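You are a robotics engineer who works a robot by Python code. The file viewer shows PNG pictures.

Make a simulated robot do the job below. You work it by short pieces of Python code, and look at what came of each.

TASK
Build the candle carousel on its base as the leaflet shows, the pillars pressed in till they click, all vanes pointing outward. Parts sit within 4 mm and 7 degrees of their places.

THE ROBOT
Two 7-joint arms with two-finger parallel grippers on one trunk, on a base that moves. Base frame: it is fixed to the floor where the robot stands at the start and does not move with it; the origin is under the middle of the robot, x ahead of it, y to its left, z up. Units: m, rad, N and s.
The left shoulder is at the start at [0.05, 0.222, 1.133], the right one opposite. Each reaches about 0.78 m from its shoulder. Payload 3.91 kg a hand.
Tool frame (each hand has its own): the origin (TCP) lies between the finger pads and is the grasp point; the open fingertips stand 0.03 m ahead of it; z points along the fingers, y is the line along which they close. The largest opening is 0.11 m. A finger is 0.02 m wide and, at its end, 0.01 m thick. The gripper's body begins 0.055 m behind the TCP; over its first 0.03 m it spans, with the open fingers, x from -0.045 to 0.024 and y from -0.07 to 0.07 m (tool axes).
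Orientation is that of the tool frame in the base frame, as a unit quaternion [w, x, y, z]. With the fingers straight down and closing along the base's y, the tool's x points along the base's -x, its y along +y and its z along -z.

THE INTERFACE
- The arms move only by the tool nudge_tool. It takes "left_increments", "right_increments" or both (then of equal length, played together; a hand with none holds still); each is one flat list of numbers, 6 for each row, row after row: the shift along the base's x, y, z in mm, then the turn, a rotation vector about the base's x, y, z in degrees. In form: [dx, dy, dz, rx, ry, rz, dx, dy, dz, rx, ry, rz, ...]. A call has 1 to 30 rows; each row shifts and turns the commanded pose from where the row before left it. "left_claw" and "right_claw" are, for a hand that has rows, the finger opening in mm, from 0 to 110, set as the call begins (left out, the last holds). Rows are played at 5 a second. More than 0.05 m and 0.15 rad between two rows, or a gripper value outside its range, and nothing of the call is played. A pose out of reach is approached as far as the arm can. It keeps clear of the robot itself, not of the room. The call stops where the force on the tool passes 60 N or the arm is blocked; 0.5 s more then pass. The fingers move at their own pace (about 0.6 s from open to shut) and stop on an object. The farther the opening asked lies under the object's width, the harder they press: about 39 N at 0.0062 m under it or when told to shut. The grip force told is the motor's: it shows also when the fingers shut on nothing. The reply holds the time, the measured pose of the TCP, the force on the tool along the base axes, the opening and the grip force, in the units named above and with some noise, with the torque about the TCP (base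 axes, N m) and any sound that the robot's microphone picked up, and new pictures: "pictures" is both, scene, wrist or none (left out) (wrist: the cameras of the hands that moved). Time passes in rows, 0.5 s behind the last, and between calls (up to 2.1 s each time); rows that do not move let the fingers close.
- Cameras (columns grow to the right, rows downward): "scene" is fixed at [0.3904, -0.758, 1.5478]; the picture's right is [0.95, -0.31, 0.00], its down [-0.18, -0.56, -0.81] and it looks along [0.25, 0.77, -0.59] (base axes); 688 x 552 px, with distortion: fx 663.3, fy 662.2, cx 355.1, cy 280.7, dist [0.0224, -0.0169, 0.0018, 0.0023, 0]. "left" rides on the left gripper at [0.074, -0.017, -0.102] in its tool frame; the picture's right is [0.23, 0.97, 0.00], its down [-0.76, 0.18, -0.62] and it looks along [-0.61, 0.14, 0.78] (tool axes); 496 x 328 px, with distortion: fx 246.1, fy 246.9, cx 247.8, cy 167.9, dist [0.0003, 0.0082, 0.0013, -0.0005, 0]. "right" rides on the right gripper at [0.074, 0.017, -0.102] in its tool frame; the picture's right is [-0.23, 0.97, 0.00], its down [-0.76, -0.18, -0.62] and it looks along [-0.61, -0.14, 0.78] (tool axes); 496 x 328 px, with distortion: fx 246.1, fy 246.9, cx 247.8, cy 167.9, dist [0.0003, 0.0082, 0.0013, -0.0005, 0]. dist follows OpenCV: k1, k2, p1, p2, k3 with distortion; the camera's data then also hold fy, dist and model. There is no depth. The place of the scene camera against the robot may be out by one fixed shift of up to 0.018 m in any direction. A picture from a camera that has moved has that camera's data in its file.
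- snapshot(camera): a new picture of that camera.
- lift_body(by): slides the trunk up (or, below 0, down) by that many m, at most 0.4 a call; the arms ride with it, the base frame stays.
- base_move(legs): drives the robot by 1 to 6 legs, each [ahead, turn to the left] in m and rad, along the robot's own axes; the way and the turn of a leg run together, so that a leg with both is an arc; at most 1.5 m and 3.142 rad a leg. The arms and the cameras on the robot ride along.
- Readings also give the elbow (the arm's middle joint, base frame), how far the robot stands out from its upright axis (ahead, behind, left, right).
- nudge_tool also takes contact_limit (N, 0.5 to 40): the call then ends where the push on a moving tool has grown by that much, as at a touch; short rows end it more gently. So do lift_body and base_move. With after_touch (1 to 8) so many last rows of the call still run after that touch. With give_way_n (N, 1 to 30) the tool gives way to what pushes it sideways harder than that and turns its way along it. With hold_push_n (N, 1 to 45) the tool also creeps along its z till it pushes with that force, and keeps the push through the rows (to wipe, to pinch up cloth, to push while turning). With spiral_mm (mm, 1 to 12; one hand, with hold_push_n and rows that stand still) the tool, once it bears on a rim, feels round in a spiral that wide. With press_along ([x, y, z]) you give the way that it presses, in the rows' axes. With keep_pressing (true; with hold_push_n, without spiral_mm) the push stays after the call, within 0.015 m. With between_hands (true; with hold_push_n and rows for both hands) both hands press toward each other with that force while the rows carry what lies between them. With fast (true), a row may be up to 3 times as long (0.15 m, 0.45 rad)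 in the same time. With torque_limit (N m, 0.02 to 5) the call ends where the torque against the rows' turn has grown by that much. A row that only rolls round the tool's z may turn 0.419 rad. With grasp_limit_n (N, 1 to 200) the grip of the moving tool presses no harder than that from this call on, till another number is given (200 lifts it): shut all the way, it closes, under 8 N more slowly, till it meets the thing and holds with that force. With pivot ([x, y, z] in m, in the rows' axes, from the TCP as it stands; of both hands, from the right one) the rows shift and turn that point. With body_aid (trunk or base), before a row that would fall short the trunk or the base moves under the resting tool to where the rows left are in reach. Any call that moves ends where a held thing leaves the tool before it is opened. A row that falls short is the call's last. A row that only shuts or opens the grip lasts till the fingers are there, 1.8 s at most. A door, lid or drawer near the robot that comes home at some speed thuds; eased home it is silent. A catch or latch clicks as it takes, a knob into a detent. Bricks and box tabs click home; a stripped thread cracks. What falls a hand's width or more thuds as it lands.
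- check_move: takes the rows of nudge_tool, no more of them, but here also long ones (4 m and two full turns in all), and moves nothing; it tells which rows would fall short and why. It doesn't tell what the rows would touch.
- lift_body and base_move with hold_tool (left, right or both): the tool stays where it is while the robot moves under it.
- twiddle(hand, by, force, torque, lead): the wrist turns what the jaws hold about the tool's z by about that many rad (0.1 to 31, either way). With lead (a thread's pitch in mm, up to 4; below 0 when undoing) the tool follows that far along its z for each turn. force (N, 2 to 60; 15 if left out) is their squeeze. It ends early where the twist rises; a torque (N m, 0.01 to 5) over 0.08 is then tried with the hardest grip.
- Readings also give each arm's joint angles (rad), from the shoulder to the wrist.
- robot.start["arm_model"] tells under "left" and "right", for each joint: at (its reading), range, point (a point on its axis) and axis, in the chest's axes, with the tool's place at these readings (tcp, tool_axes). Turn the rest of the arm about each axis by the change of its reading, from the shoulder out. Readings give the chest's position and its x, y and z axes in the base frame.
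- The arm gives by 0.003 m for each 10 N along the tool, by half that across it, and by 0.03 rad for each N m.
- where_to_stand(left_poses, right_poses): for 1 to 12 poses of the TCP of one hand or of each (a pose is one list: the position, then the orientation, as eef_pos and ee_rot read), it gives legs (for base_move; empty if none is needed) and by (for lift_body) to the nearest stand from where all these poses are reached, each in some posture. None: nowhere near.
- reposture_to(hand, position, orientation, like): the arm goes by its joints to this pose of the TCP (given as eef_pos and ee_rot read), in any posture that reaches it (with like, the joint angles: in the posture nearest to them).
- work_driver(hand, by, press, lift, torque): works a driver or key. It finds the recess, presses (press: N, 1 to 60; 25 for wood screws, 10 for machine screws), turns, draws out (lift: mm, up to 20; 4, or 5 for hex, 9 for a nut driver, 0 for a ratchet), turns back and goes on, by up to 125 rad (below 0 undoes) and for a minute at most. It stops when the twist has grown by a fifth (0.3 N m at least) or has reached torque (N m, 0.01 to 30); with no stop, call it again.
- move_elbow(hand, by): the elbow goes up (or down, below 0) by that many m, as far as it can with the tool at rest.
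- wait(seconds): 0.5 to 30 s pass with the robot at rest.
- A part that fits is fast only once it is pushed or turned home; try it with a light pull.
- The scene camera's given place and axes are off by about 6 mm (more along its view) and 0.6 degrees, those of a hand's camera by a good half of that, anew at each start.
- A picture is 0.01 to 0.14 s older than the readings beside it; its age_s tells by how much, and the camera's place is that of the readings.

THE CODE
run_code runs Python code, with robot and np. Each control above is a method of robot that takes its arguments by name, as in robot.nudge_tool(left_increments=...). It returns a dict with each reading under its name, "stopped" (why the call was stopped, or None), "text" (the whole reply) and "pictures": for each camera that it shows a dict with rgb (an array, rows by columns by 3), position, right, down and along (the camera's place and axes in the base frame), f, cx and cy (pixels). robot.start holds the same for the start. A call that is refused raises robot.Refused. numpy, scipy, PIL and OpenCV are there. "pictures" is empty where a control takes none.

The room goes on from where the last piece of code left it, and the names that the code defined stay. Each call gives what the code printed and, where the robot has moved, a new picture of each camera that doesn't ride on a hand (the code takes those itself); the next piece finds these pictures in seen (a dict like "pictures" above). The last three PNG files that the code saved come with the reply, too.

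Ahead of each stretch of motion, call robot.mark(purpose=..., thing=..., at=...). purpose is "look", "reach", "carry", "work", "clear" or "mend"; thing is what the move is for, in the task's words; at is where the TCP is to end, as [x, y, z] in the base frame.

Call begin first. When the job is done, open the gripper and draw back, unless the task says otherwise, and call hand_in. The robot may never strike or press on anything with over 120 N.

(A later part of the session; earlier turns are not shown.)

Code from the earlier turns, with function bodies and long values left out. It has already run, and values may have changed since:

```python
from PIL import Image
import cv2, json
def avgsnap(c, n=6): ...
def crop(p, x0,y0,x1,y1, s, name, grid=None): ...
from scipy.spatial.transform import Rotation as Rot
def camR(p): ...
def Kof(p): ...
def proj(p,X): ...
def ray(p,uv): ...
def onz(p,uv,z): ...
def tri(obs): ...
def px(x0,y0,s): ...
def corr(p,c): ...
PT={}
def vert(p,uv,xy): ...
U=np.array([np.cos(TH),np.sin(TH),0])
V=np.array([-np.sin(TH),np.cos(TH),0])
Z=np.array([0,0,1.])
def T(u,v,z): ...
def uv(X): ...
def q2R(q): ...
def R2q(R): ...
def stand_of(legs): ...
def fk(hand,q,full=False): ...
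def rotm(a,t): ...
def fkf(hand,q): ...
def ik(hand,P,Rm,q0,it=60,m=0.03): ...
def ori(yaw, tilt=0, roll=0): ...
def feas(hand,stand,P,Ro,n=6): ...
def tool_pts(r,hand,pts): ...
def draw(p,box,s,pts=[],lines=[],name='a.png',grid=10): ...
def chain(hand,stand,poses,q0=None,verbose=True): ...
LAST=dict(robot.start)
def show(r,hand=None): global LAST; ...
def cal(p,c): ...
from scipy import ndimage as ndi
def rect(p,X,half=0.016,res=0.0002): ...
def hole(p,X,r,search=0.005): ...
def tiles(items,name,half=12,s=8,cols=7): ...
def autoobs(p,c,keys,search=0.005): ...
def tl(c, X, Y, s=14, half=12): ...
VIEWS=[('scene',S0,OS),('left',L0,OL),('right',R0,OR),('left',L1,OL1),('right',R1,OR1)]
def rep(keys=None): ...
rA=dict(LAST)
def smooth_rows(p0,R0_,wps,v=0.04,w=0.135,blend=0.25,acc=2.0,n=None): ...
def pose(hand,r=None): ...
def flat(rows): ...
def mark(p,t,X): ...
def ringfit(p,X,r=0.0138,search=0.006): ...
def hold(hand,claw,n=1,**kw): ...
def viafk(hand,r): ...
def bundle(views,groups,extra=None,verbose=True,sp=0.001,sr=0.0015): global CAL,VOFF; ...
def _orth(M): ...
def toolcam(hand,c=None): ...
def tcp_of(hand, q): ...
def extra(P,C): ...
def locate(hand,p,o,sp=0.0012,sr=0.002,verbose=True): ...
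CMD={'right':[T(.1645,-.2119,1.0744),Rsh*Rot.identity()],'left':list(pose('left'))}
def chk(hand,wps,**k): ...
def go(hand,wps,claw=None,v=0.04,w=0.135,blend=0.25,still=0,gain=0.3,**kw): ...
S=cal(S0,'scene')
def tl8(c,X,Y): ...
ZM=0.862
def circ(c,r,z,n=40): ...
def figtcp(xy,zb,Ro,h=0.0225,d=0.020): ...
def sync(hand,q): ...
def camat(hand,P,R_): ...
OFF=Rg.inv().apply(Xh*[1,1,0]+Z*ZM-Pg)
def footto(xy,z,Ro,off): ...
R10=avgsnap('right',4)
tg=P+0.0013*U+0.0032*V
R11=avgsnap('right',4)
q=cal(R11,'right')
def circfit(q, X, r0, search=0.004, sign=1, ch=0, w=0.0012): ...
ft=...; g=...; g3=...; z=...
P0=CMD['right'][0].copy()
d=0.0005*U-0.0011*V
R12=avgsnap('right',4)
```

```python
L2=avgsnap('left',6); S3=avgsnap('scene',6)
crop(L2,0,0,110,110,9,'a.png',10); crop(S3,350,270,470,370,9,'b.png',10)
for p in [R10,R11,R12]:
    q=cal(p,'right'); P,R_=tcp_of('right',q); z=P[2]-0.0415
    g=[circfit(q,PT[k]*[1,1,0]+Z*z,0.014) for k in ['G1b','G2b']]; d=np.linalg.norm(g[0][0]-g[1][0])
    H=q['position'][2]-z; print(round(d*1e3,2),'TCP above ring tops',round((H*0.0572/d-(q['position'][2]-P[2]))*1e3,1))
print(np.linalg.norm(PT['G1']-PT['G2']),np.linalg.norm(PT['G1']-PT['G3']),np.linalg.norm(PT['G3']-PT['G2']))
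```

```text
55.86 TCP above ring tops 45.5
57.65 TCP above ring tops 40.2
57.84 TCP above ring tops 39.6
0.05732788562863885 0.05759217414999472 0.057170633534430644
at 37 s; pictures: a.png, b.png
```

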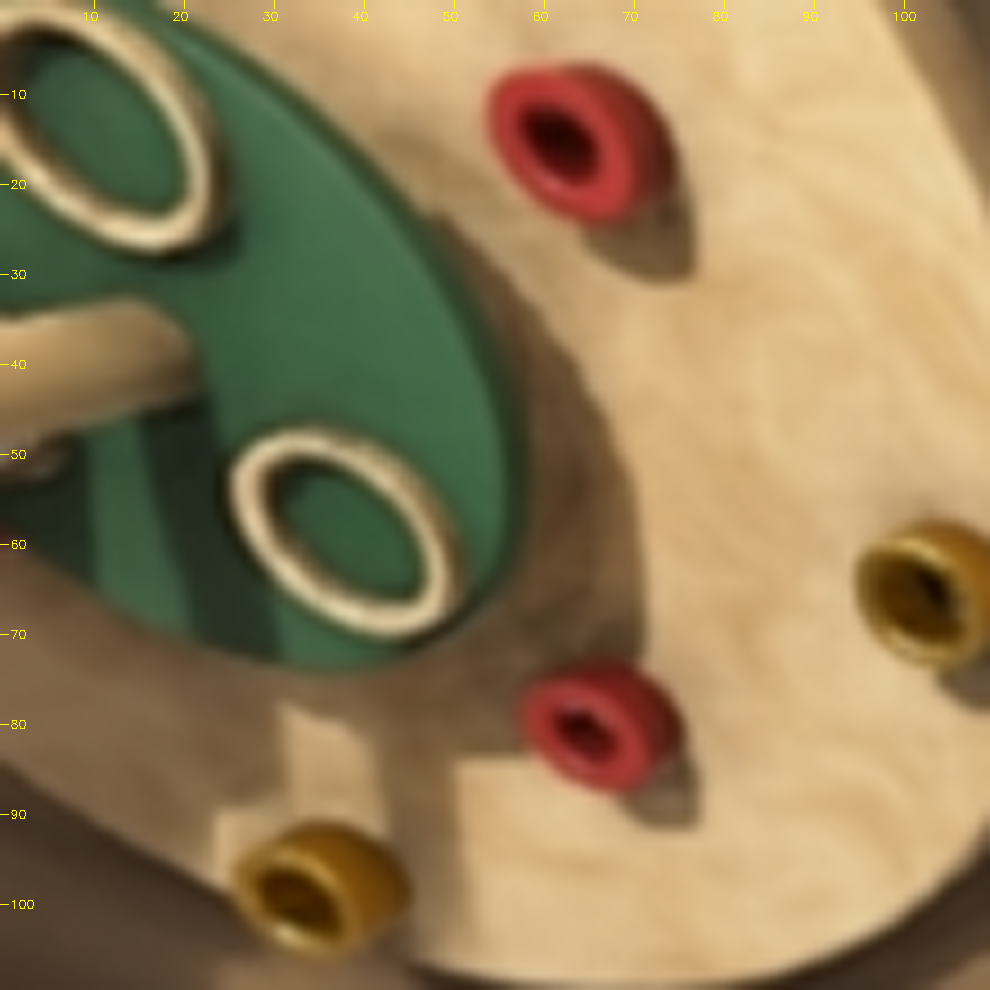

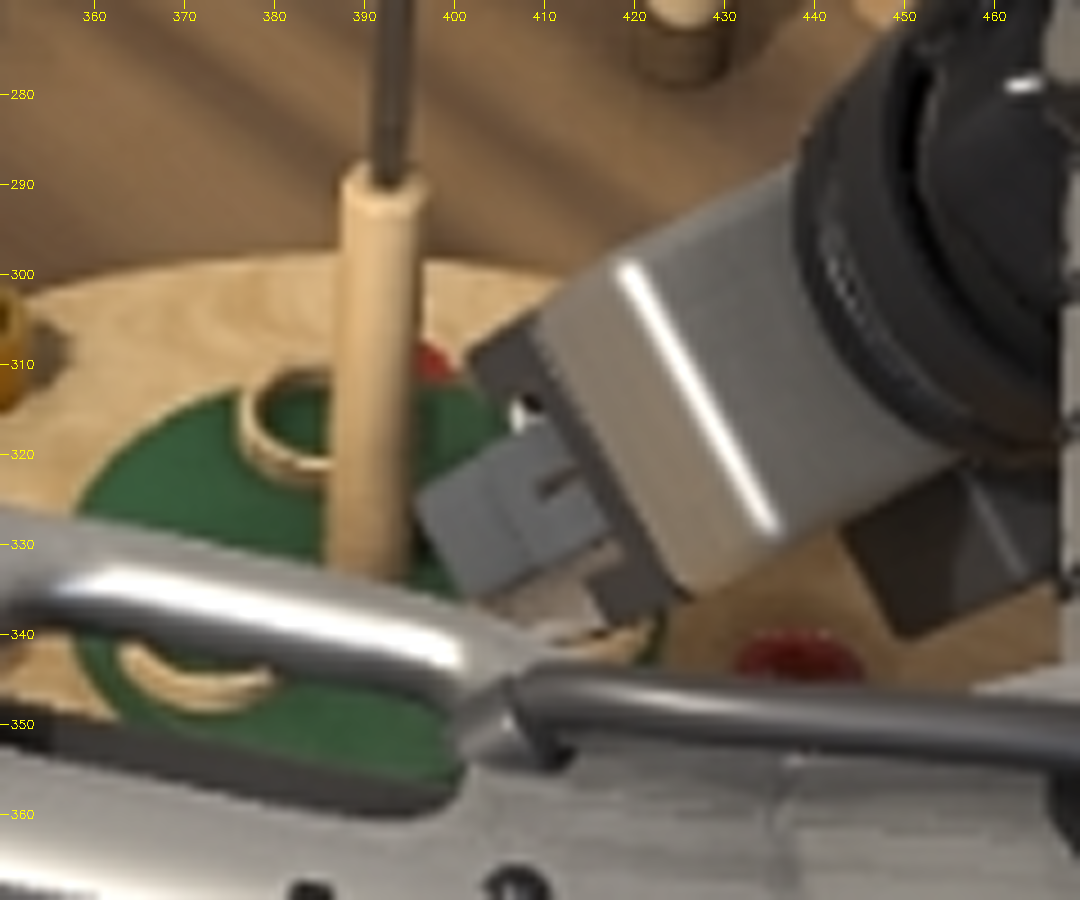

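```python
R12b=avgsnap('right',24)
q=cal(R12b,'right'); P,R_=tcp_of('right',q); z=P[2]-0.0396
g=[circfit(q,PT[k]*[1,1,0]+Z*z,0.014) for k in ['G1b','G2b']]
g3=g[0][0]+Rot.from_rotvec(Z*np.radians(60)).apply(g[1][0]-g[0][0]); ft=P+R_.apply(OFF); print(uv(g3),uv(ft))
im,Pw=rect(q,g3,0.022,0.00004)
im=(np.clip(im/255,0,1)**0.5*255).astype(np.uint8).copy(); n=im.shape[0]//2
for rr in [0.0125,0.0155]:
    for a in np.arange(0,360,6): cv2.circle(im,(int(n+rr/0.00004*np.cos(np.radians(a))),int(n+rr/0.00004*np.sin(np.radians(a)))),1,(0,255,255),-1)
Image.fromarray(im).save('a.png')
im,Pw=rect(q,g[0][0],0.022,0.00008)
im=(np.clip(im/255,0,1)**0.5*255).astype(np.uint8).copy(); n=im.shape[0]//2
for rr in [0.0125,0.0155]:
    for a in np.arange(0,360,6): cv2.circle(im,(int(n+rr/0.00008*np.cos(np.radians(a))),int(n+rr/0.00008*np.sin(np.radians(a)))),1,(0,255,255),-1)
Image.fromarray(im).save('b.png')
```

```text
[ 0.0207 -0.0307  0.9181] [ 0.0203 -0.0299  0.9194]
at 37 s; pictures: a.png, b.png
```

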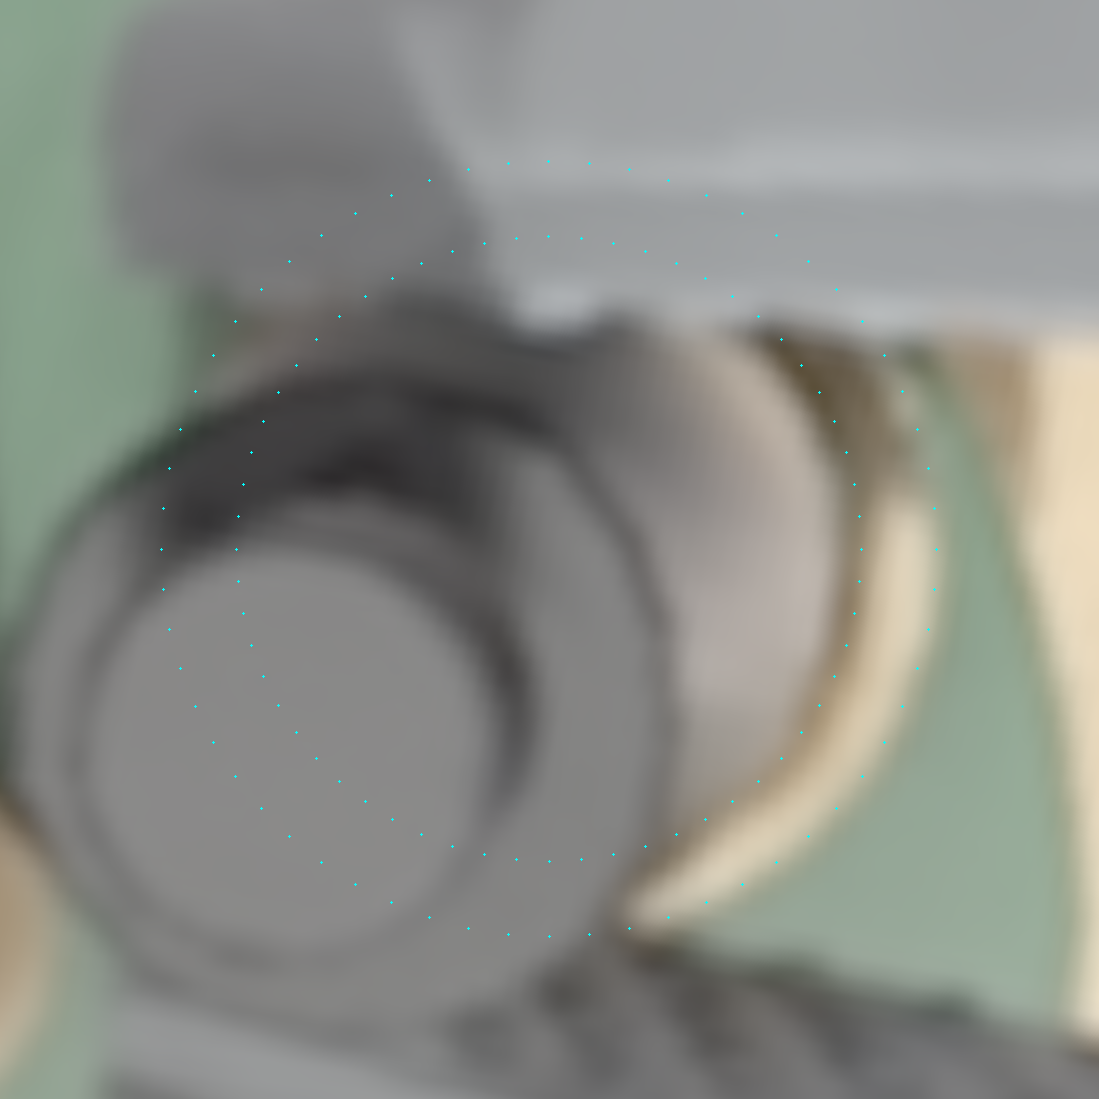

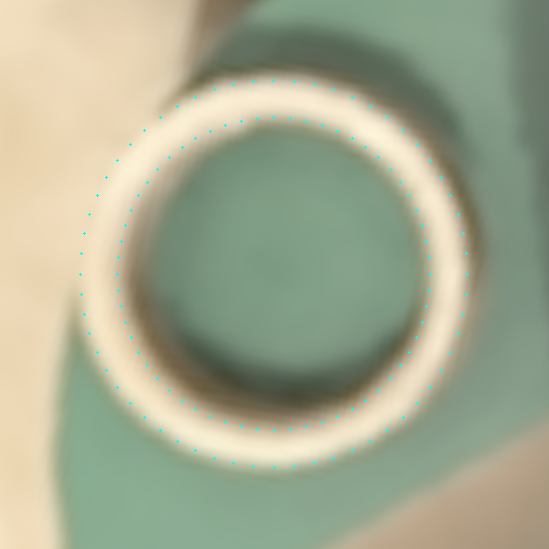

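```python
P0=CMD['right'][0].copy(); d=-0.0003*U-0.0007*V
r=go('right',[(P0+d+Z*0.0003,None),(P0+d-Z*0.0065,None)],v=0.002,contact_limit=5)
def ringheight(hand,p,keys):
    q=cal(p,hand); P,R_=tcp_of(hand,q); z=0.918
    g=[circfit(q,PT[k]*[1,1,0]+Z*z,0.014) for k in keys]; d=np.linalg.norm(g[0][0]-g[1][0]); H=q['position'][2]-z
    return (H*0.0572/d-(q['position'][2]-P[2]))*1e3
R13=avgsnap('right',4); crop(R13,150,20,340,200,6,'a.png',10)
print('TCP above ring tops',ringheight('right',R13,['G1b','G2b']))
```

```text
t 39.0 stopped: None
  right uvz [ 0.0204 -0.047   0.9544] F [0.2, -1.2, 2.6] T [0.0, -0.03, -0.02] w 0.0227 gf 18.2 q [1.426, 1.136, -1.688, 1.679, -1.019, 0.927, -1.124]
  >> ["right joints allow a turn about the tool's z of: [4.538, -1.92]"]
  off mm [ 0.2 -2.3  2.8] deg [ 0.08 -0.01 -0.18]
TCP above ring tops 34.38384796717187
at 39 s; pictures: scene, a.png
```

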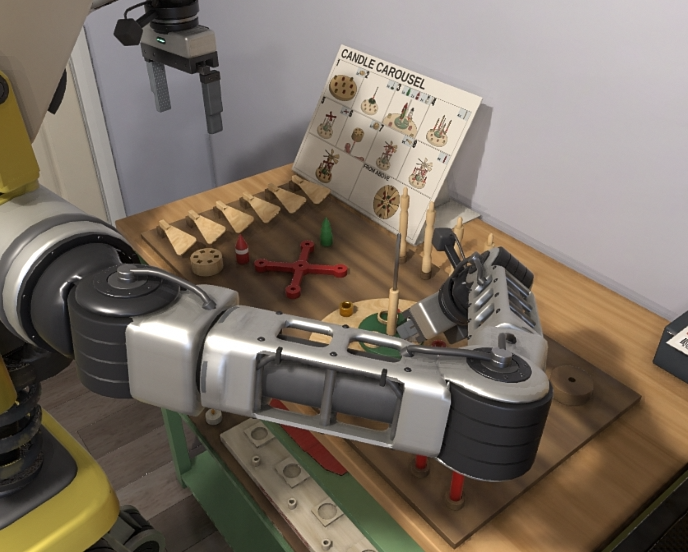

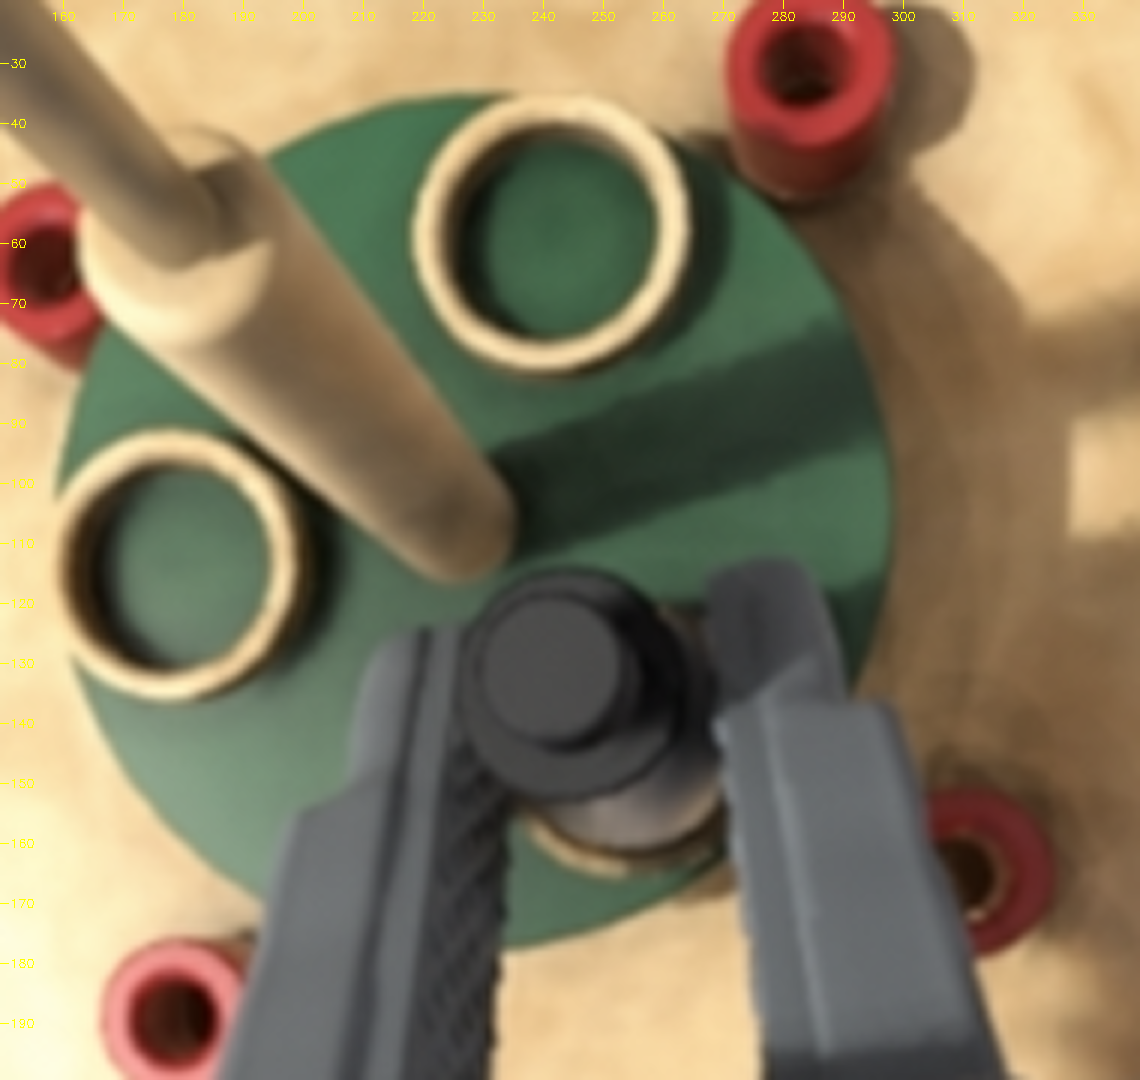

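```python
P0=CMD['right'][0].copy(); park=T(0.0,-0.17,1.10)
mark('clear','snowman figure',park)
r=hold('right',31,1)
r=go('right',[(P0+Z*0.05-V*0.02,None),(park,None)],v=0.035)
R14=avgsnap('right',4); crop(R14,100,0,400,200,4,'a.png',20)
```

```text
t 39.6 stopped: None
  right uvz [ 0.0193 -0.0459  0.9526] F [0.1, 0.0, 0.1] T [0.01, 0.0, -0.01] w 0.0308 gf 0.0 q [1.424, 1.138, -1.689, 1.684, -1.023, 0.922, -1.122]
  >> ["right joints allow a turn about the tool's z of: [4.538, -1.92]"]
t 41.7 stopped: None
  right uvz [-0.0004 -0.1716  1.1007] F [-0.2, -0.6, 0.1] T [0.0, 0.01, 0.01] w 0.0308 gf 0.0 q [1.648, 1.422, -1.484, 1.634, -0.906, 1.45, -1.166]
  >> ["right joints allow a turn about the tool's z of: [4.189, -1.745]"]
  off mm [-0.4 -1.6  0.7] deg [ 0.08 -0.15 -0.18]
at 42 s; pictures: scene, a.png
```

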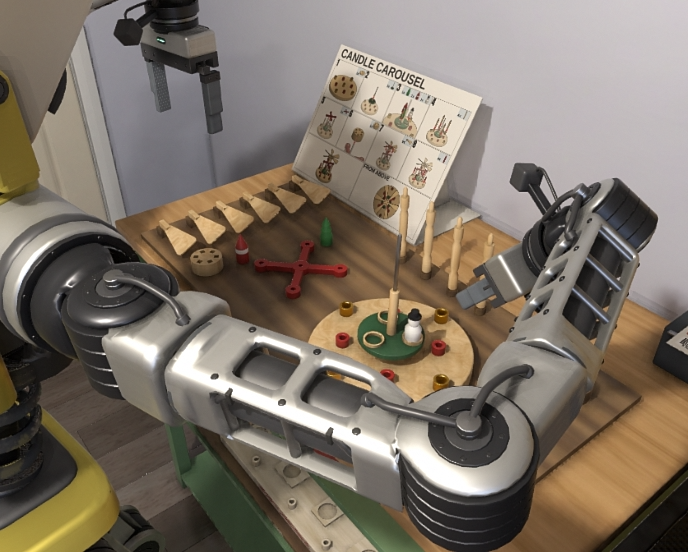

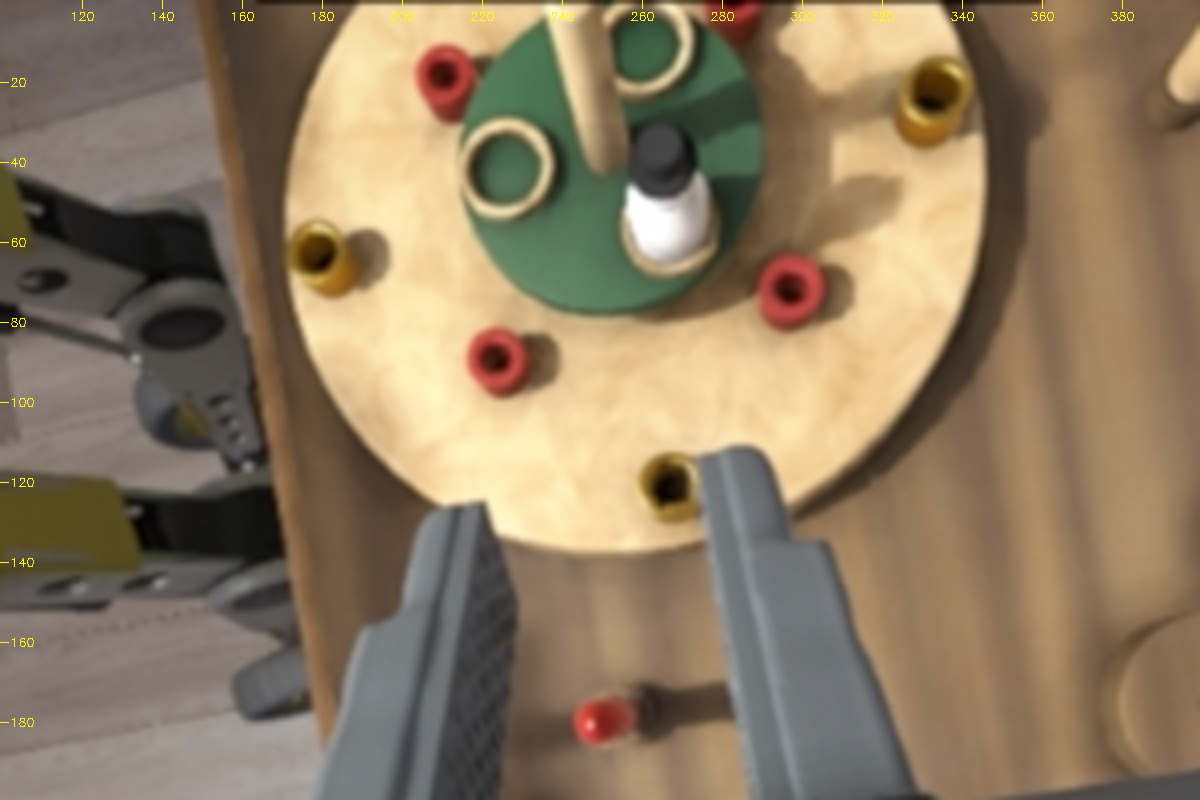

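```python
CMD['left']=list(pose('left'))
Rga=ori(-30,40,180); Rgp=ori(-90,40,180)
Pn=figtcp(PT['santa'],ZM,Rga,h=0.025)
wp=[(T(-0.09,0.34,1.09),ori(-10,20,-90)),(Pn+Z*0.06,Rga)]
ok=chk('left',wp+[(Pn,Rga),(Pn+Z*0.09,Rga),(figtcp(PT['G1b'],0.95,Rgp),Rgp),(figtcp(PT['G1b'],0.912,Rgp),Rgp)])
if ok:
    mark('reach','gnome figure',Pn)
    r=go('left',wp,claw=40,still=1)
    L3=avgsnap('left',4); q=cal(L3,'left')
    draw(q,(60,0,440,240),3,[PT[k] for k in ['santa','Xnp','Xfp','Xc','Xnm','tree']+[f'H{i}' for i in range(6)]],[circ(PT['santa'],0.012,ZM+h) for h in [0,0.03]],name='a.png',grid=20)
```

```text
30 rows: every row is in reach
t 46.4 stopped: None
  left uvz [-0.0465  0.3741  0.9622] F [-0.6, -0.8, 0.2] T [0.01, 0.02, 0.02] w 0.0396 gf 0.1 q [1.332, 1.141, -1.581, 2.042, -1.967, 0.737, 0.318]
  >> ["left joints allow a turn about the tool's z of: [3.665, -2.793]"]
  off mm [-1.8  1.1 -0.1] deg [-0.15 -0.02 -0.04]
at 47 s; pictures: scene, a.png
```

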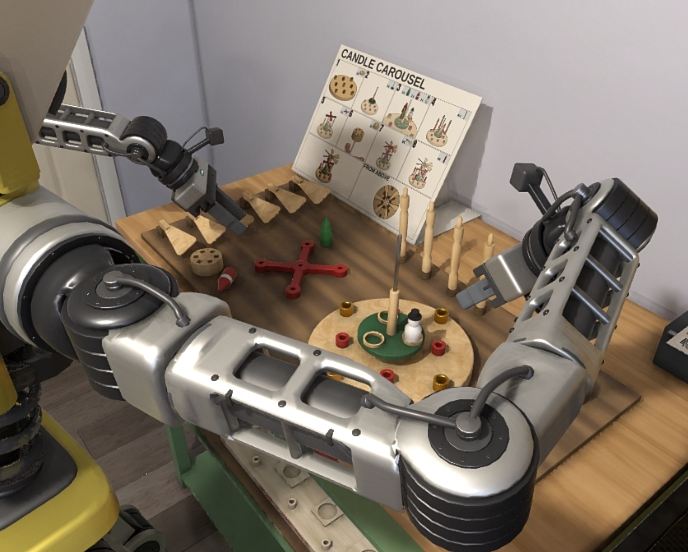

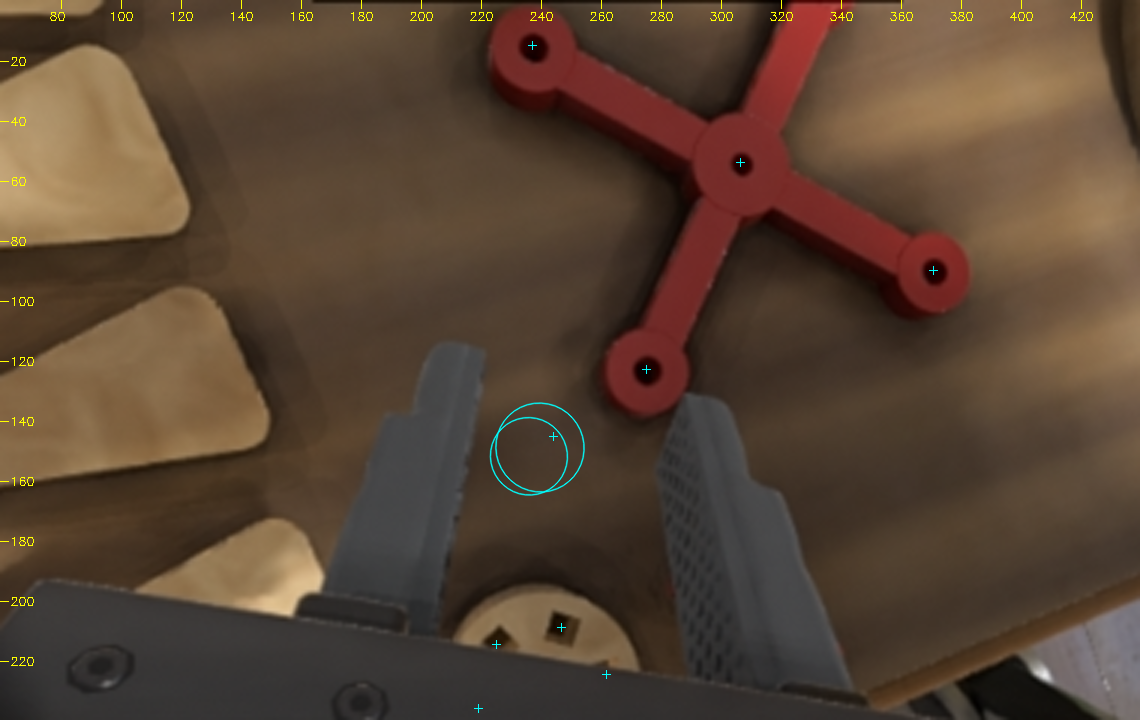

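```python
print(r['text'])
S4=avgsnap('scene',10); L3=avgsnap('left',8); R15=avgsnap('right',4)
crop(S4,170,170,300,310,8,'a.png',10); crop(L3,200,130,380,260,6,'b.png',10)
rows=smooth_rows(*pose('left',rA),wp); 
P,R_=pose('left',rA); lo=[]
for row in rows:
    P=P+row[:3]/1000; R_=Rot.from_rotvec(np.radians(row[3:]))*R_
    c=P+R_.apply([[sx*.01,sy*.03,.03] for sx in(-1,1) for sy in(-1,1)]); lo.append(c[:,2].min())
print(len(rows),np.round(lo,3))
```

```text
t: 46.4
left_eef_pos: [0.4946, 0.2534, 0.9622]
left_ee_rot: [0.029, 0.936, -0.076, 0.341]
left_ft_force: [-0.6, -0.8, 0.2]
left_ft_torque: [0.01, 0.02, 0.02]
left_grip_width: 0.0396
left_finger_force: 0.1
left_joint angles: [1.332, 1.141, -1.581, 2.042, -1.967, 0.737, 0.318]
left_elbow: [0.104, 0.3616, 1.1574]
right_eef_pos: [0.7305, -0.2409, 1.1008]
right_ee_rot: [-0.281, 0.535, 0.772, 0.196]
right_ft_force: [0.5, 0.4, 0.5]
right_ft_torque: [0.0, -0.02, -0.04]
right_grip_width: 0.0308
right_finger_force: 0.0
right_joint angles: [1.649, 1.421, -1.482, 1.632, -0.906, 1.454, -1.162]
right_elbow: [0.551, -0.5333, 1.1975]
left joints allow a turn about the tool's z of: [3.665, -2.793]
trunk travel left (down, up): [-0.434, 0.048]
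robot x, y, heading: [0.1892, -0.1511, 0.534]
stands out: [0.509, 0.293, 0.547, 0.566]
chest position: [0.191, -0.152, 1.1913]
chest axes: [[0.8579, 0.5138, 0.0], [-0.5138, 0.8579, 0.0], [0.0, 0.0, 1.0]]
22 [1.174 1.164 1.151 1.138 1.125 1.112 1.099 1.086 1.074 1.061 1.049 1.035 1.023 1.01  0.998 0.986 0.975 0.964 0.953 0.943 0.935 0.933]
at 47 s; pictures: a.png, b.png
```

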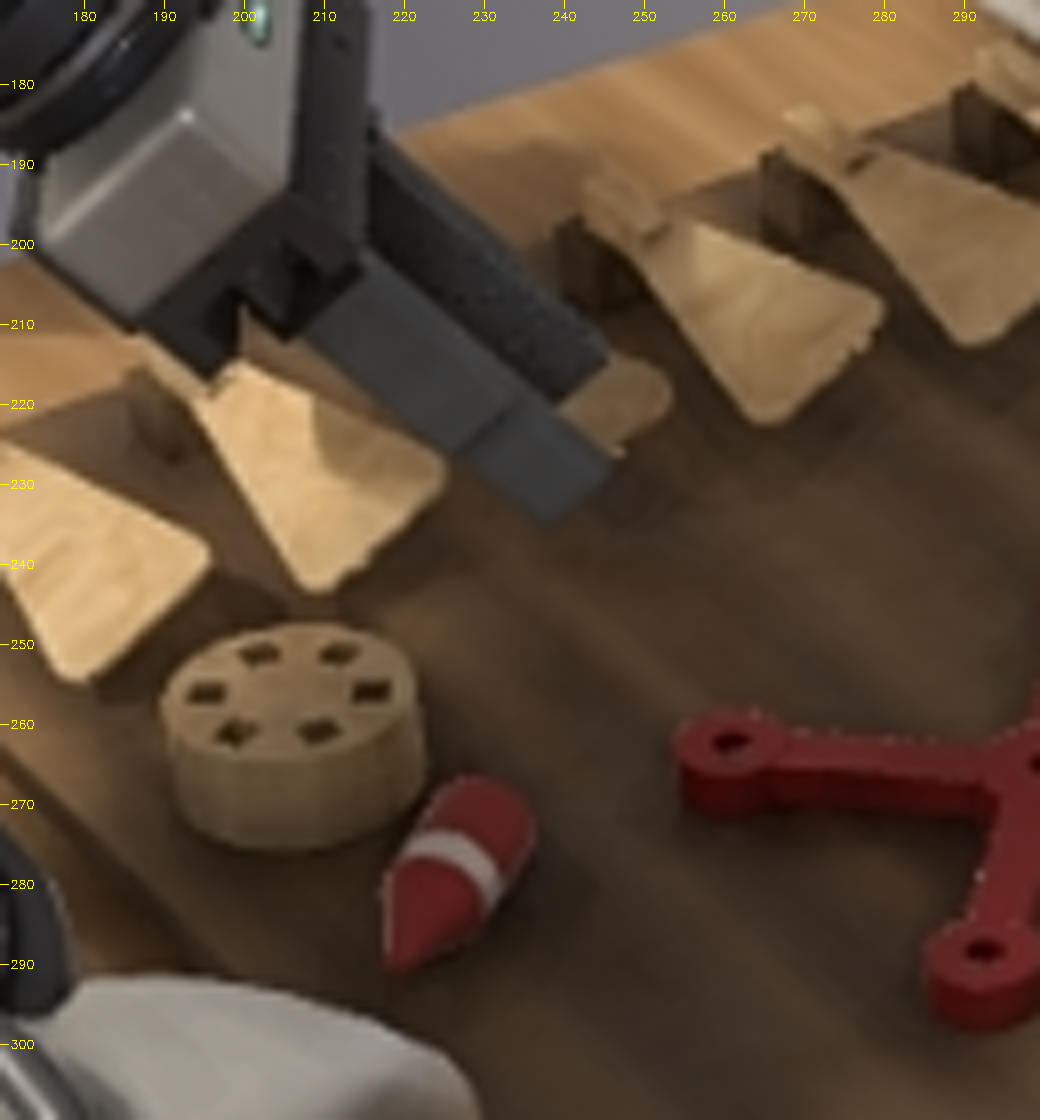

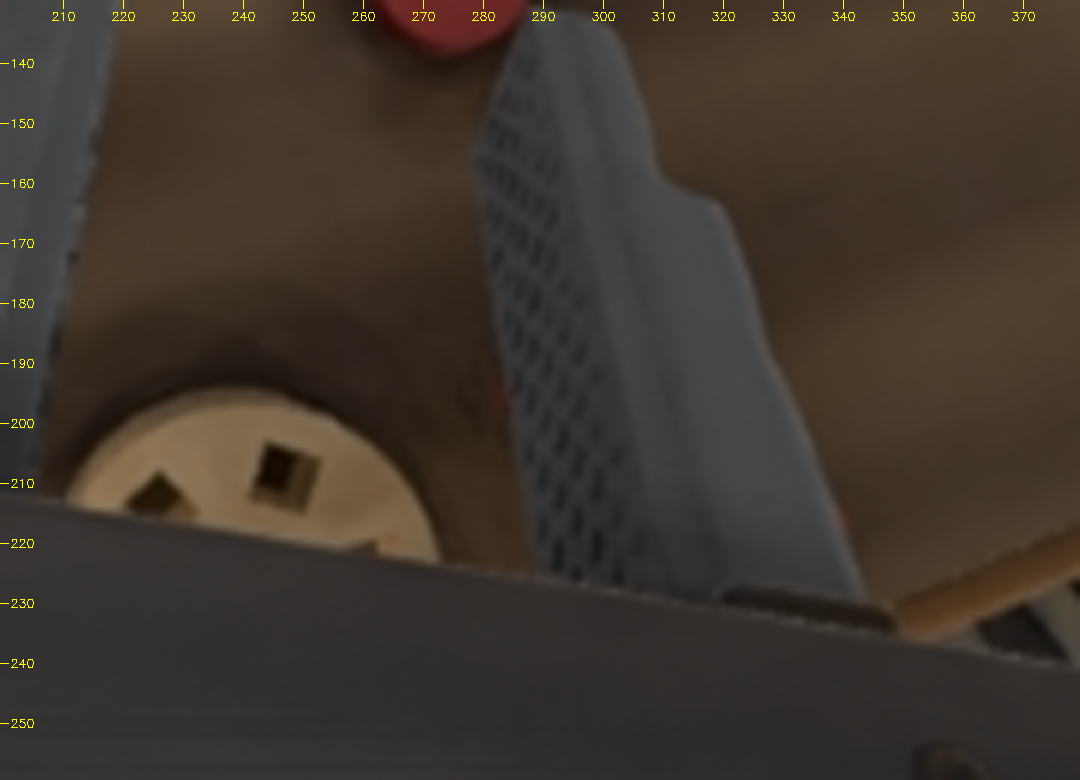

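```python
o,it=autoobs(L3,'left',['Xnp','Xfp','Xc','Xnm','H3'],0.003); ql=locate('left',L3,o); VIEWS.append(('left',L3,o))
zA=0.8735
def cyl_lines(b,a,prof):
    s=np.cross(a,Z); s/=np.linalg.norm(s); t=np.cross(s,a); A=np.linspace(0,2*np.pi,40)
    return [b+a*h+r_*(np.cos(A)[:,None]*s+np.sin(A)[:,None]*t) for h,r_ in prof]
tip=onz(S,(219.4,290.6),zA); print('tip',uv(tip))
base=onz(S,(229.8,272.4),zA); print('base',uv(base),np.linalg.norm(tip-base))
a=(tip-base)/np.linalg.norm(tip-base); base=tip-a*0.058; print('az',np.degrees(np.arctan2(a@V,a@U)))
ln=cyl_lines(base,a,[(0,.012),(.02,.012),(.028,.012),(.058,.0005)])
draw(cal(S4,'scene'),(200,255,255,300),18,[],ln,name='a.png'); draw(ql,(240,150,380,260),7,[],ln,name='b.png')
HUB=np.mean([PT[f'H{i}'] for i in range(6)],0); print('hub',uv(HUB))
```

```text
locate {'Xnp': [0.1, -0.0], 'Xfp': [-0.0, -0.2], 'Xc': [-0.1, -0.0], 'Xnm': [-0.3, 0.0], 'H3': [0.2, 0.2]} tcp [-47.5 373.7 964.3] reading [-46.5 374.1 962.2]
tip [-0.1217  0.2949  0.8735]
base [-0.0808  0.3313  0.8735] 0.054769558948232405
az -138.33659805195563
hub [-0.0972  0.3876  0.8852]
at 47 s; pictures: a.png, b.png
```

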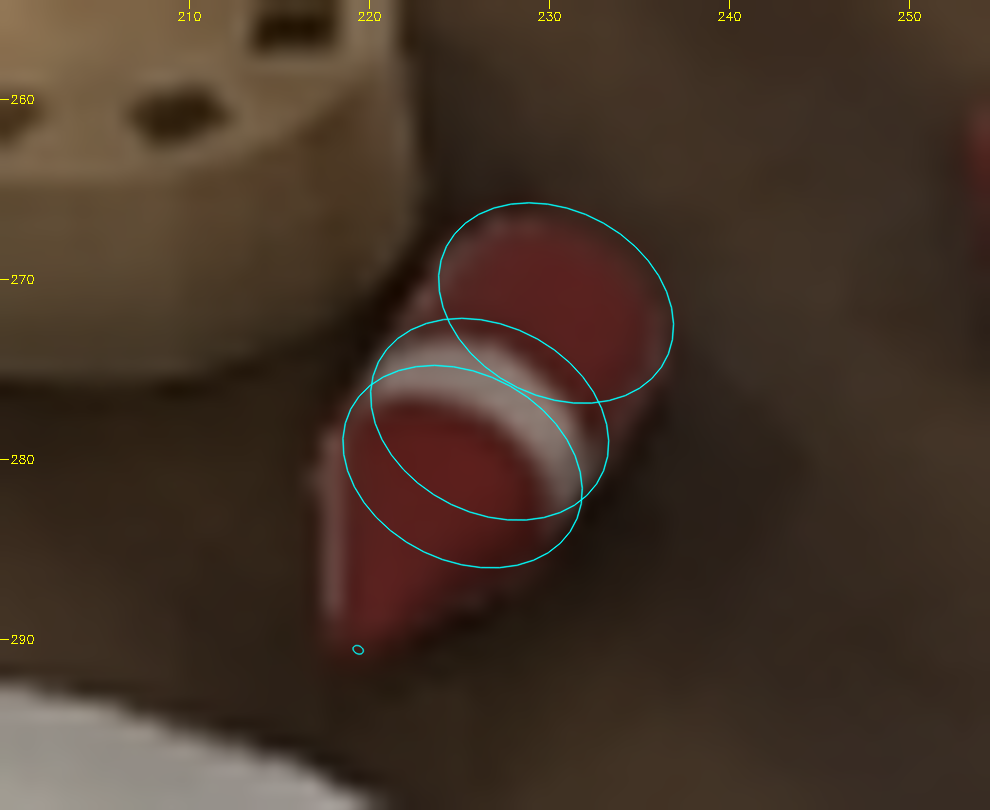

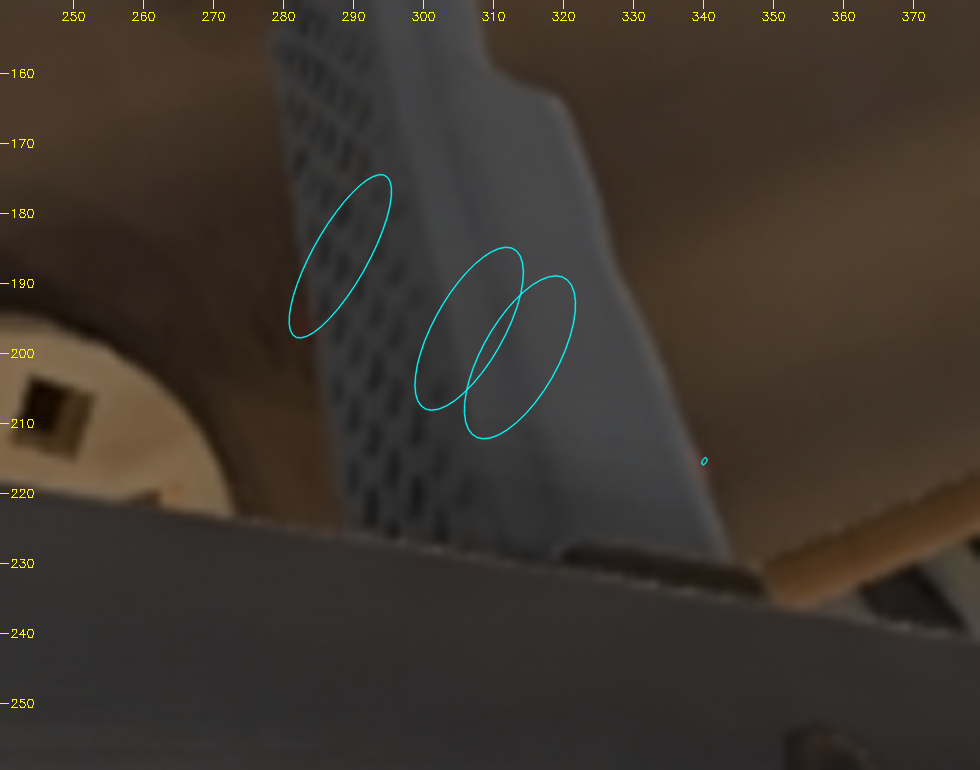

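```python
sync('left',ql)
def lying(base,azd,beta=25,h=0.021,d=0.025):
    a=np.cos(np.radians(azd))*U+np.sin(np.radians(azd))*V; Ro=ori(azd+180,beta,0)
    return base+a*h-Ro.apply([0,0,d]),Ro
base=T(-0.0795,0.333,zA); Pn,Rl=lying(base,-139)
Rgp=ori(-90,65,180)
Pp=figtcp(PT['G1b'],0.9126,Rgp,h=0.021,d=0.025)
wp=[((CMD['left'][0]+Pn)/2*[1,1,0]+Z*0.975,(Rot.from_rotvec((Rl*CMD['left'][1].inv()).as_rotvec()*0.5)*CMD['left'][1])),(Pn+Z*0.06,Rl)]
ok=chk('left',wp+[(Pn,Rl),(Pn+Z*0.07,Rl),(Pp+Z*0.06+V*0.05,Rgp),(Pp+Z*0.03,Rgp),(Pp,Rgp)])
st_=(-.475,.10,10,1.192)
_=chain('left',st_,[('a',)+wp[0],('b',)+wp[1],('pick',Pn,Rl),('up',Pn+Z*0.07,Rl),('c',Pp+Z*0.06+V*0.05,Rgp),('put',Pp,Rgp)],q0=LAST['left_joint angles'])
```

```text
30 rows: every row is in reach
  a          err 0.0/0.0 [ 1.56  0.93 -1.69  2.06 -1.84  1.2  -0.49] [-0.31  0.58  1.19]
  b          err 0.0/0.0 [ 1.67  0.61 -1.91  2.15 -2.04  1.51 -1.  ] [-0.24  0.53  1.21]
  pick       err 0.1/0.1 [ 1.55  0.58 -2.    2.08 -2.19  1.44 -0.95] [-0.23  0.52  1.18]
  up         err 0.1/0.1 [ 1.69  0.62 -1.9   2.16 -2.01  1.53 -1.01] [-0.24  0.53  1.22]
  c          err 0.0/0.0 [ 1.17  0.31 -1.28  1.25 -0.97  0.95 -1.2 ] [-0.21  0.44  1.09]
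  put        err 0.2/0.2 [ 1.08  0.15 -1.32  1.08 -1.01  0.89 -1.3 ] [-0.21  0.4   1.06]
at 47 s; pictures: scene
```

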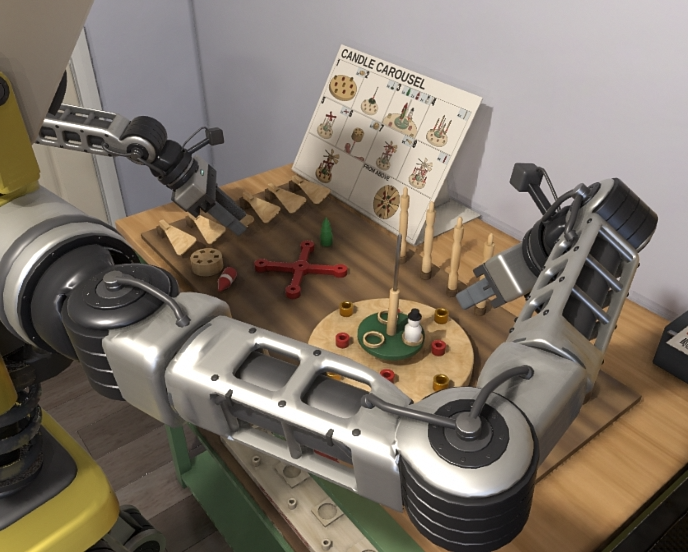

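```python
mark('mend','gnome figure',Pn)
wp[0]=(wp[0][0]*[1,1,0]+Z*0.985,wp[0][1])
r=go('left',wp,claw=38,w=0.12,still=1)
L4=avgsnap('left',6); S5=avgsnap('scene',4); q=cal(L4,'left')
def avec(azd): return np.cos(np.radians(azd))*U+np.sin(np.radians(azd))*V
prof=[(0,.012),(.021,.012),(.029,.012),(.058,.0005)]
draw(q,(120,0,400,200),5,[PT[k] for k in ['Xnp','Xfp','Xc','Xnm']+[f'H{i}' for i in range(6)]],cyl_lines(base,avec(-139),prof),name='a.png',grid=20)
```

```text
t 50.9 stopped: None
  left uvz [-0.1019  0.3129  0.9571] F [0.4, 0.7, 0.9] T [0.01, 0.01, 0.02] w 0.0381 gf 0.1 q [1.679, 0.6, -1.916, 2.138, -2.03, 1.506, -1.007]
  >> ["left joints allow a turn about the tool's z of: [2.094, -4.363]"]
  off mm [1.5 0.6 0.9] deg [-0.17 -0.07 -0.31]
at 51 s; pictures: scene, a.png
```

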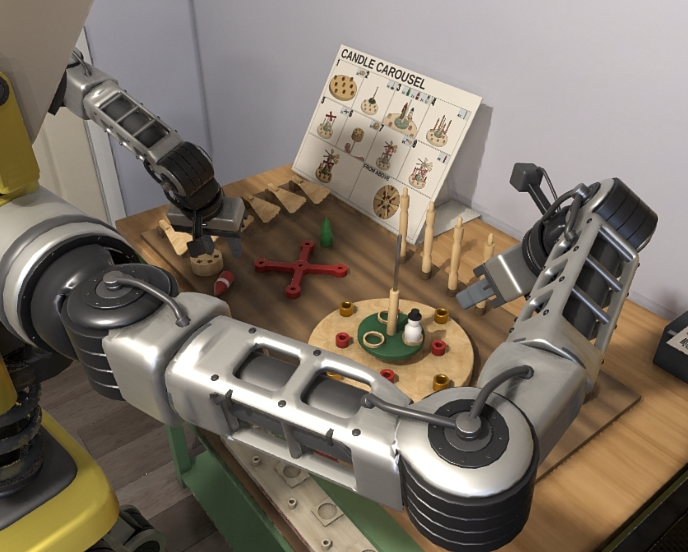

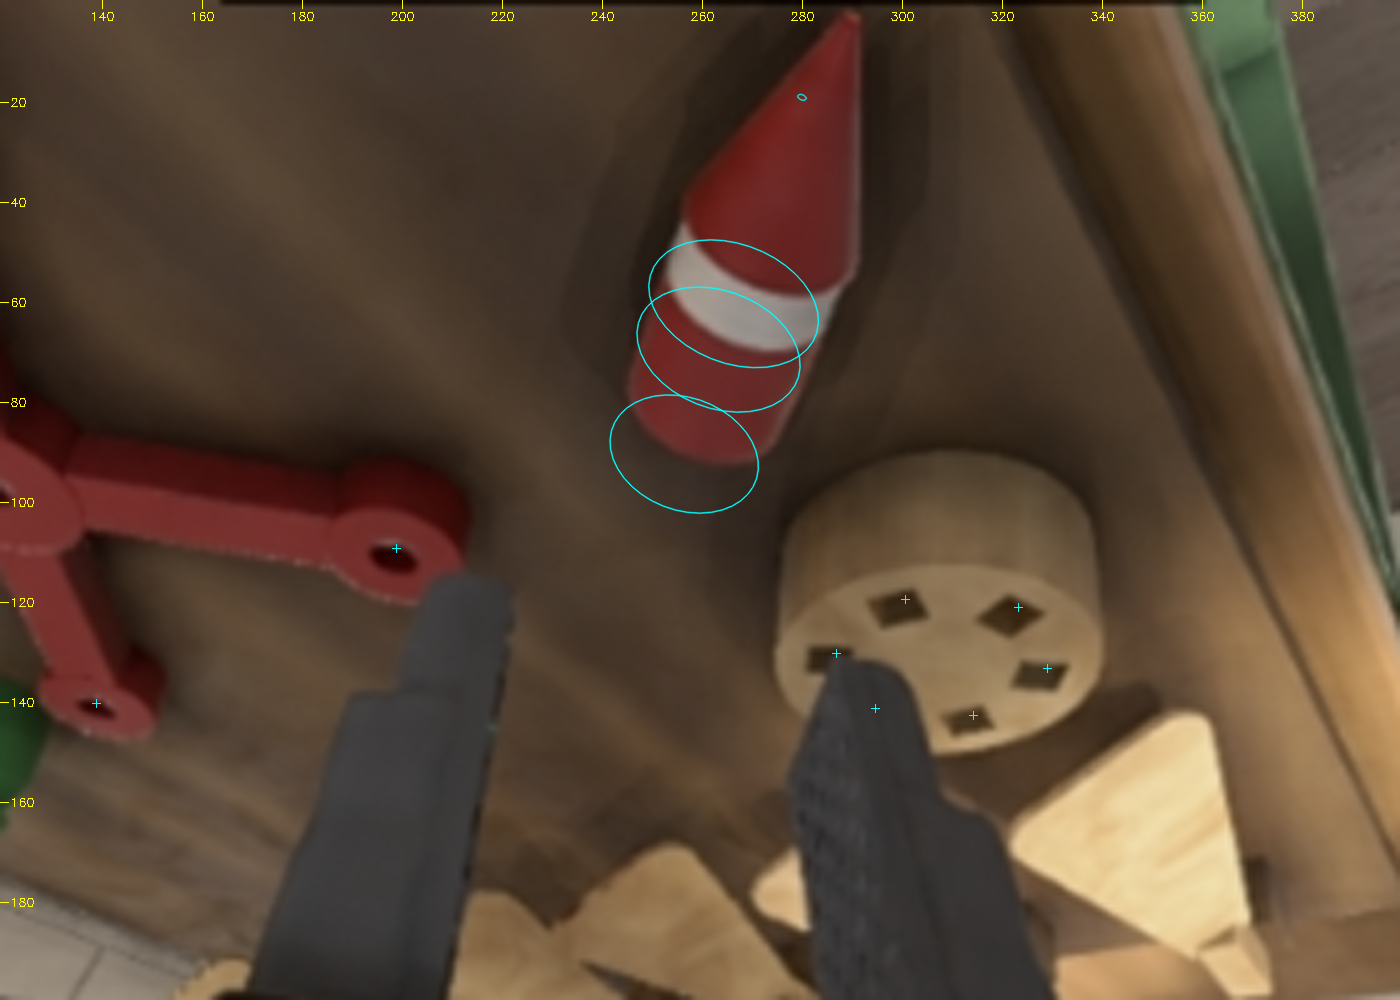

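```python
o,it=autoobs(L4,'left',['Xnp','Xfp','H0','H1','H4','H5'],0.003); ql=locate('left',L4,o); VIEWS.append(('left',L4,o))
tip=onz(ql,(290,1.5),zA); print('tip',uv(tip), 'tri',uv(tri([(ql,np.array([290,1.5])),(S,np.array([216.0,295.3]))])[0]))
b1=onz(ql,(245.3,75.5),zA); b2=onz(ql,(274.3,86.5),zA); print(uv(b1),uv(b2),np.linalg.norm(b1-b2))
r=robot.wait(seconds=0.5); show(r,'left')
L5=avgsnap('left',4); S6=avgsnap('scene',4)
Image.fromarray(np.hstack([crop(p,230,0,320,130,6,None,10) for p in [L4,L5]])).save('a.png')
Image.fromarray(np.hstack([crop(p,195,245,250,305,8,None,10) for p in [S4,S5,S6]])).save('b.png')
```

```text
locate {'Xnp': [0.1, -0.4], 'Xfp': [-0.0, 0.2], 'H0': [0.1, 0.0], 'H1': [-0.2, 0.3], 'H4': [-0.1, -0.1], 'H5': [0.1, -0.0]} tcp [-102.6  310.   957. ] reading [-101.9  312.9  957.1]
tip [-0.1345  0.2886  0.8735] tri [-0.1329  0.2891  0.8718]
[-0.0828  0.3155  0.8735] [-0.0953  0.3358  0.8735] 0.02379227896108237
t 51.4 stopped: None
  left uvz [-0.1018  0.3127  0.9571] F [0.1, 0.7, 0.7] T [0.02, -0.01, -0.03] w 0.0381 gf 0.0 q [1.679, 0.6, -1.915, 2.138, -2.028, 1.504, -1.005]
at 51 s; pictures: scene, a.png, b.png
```

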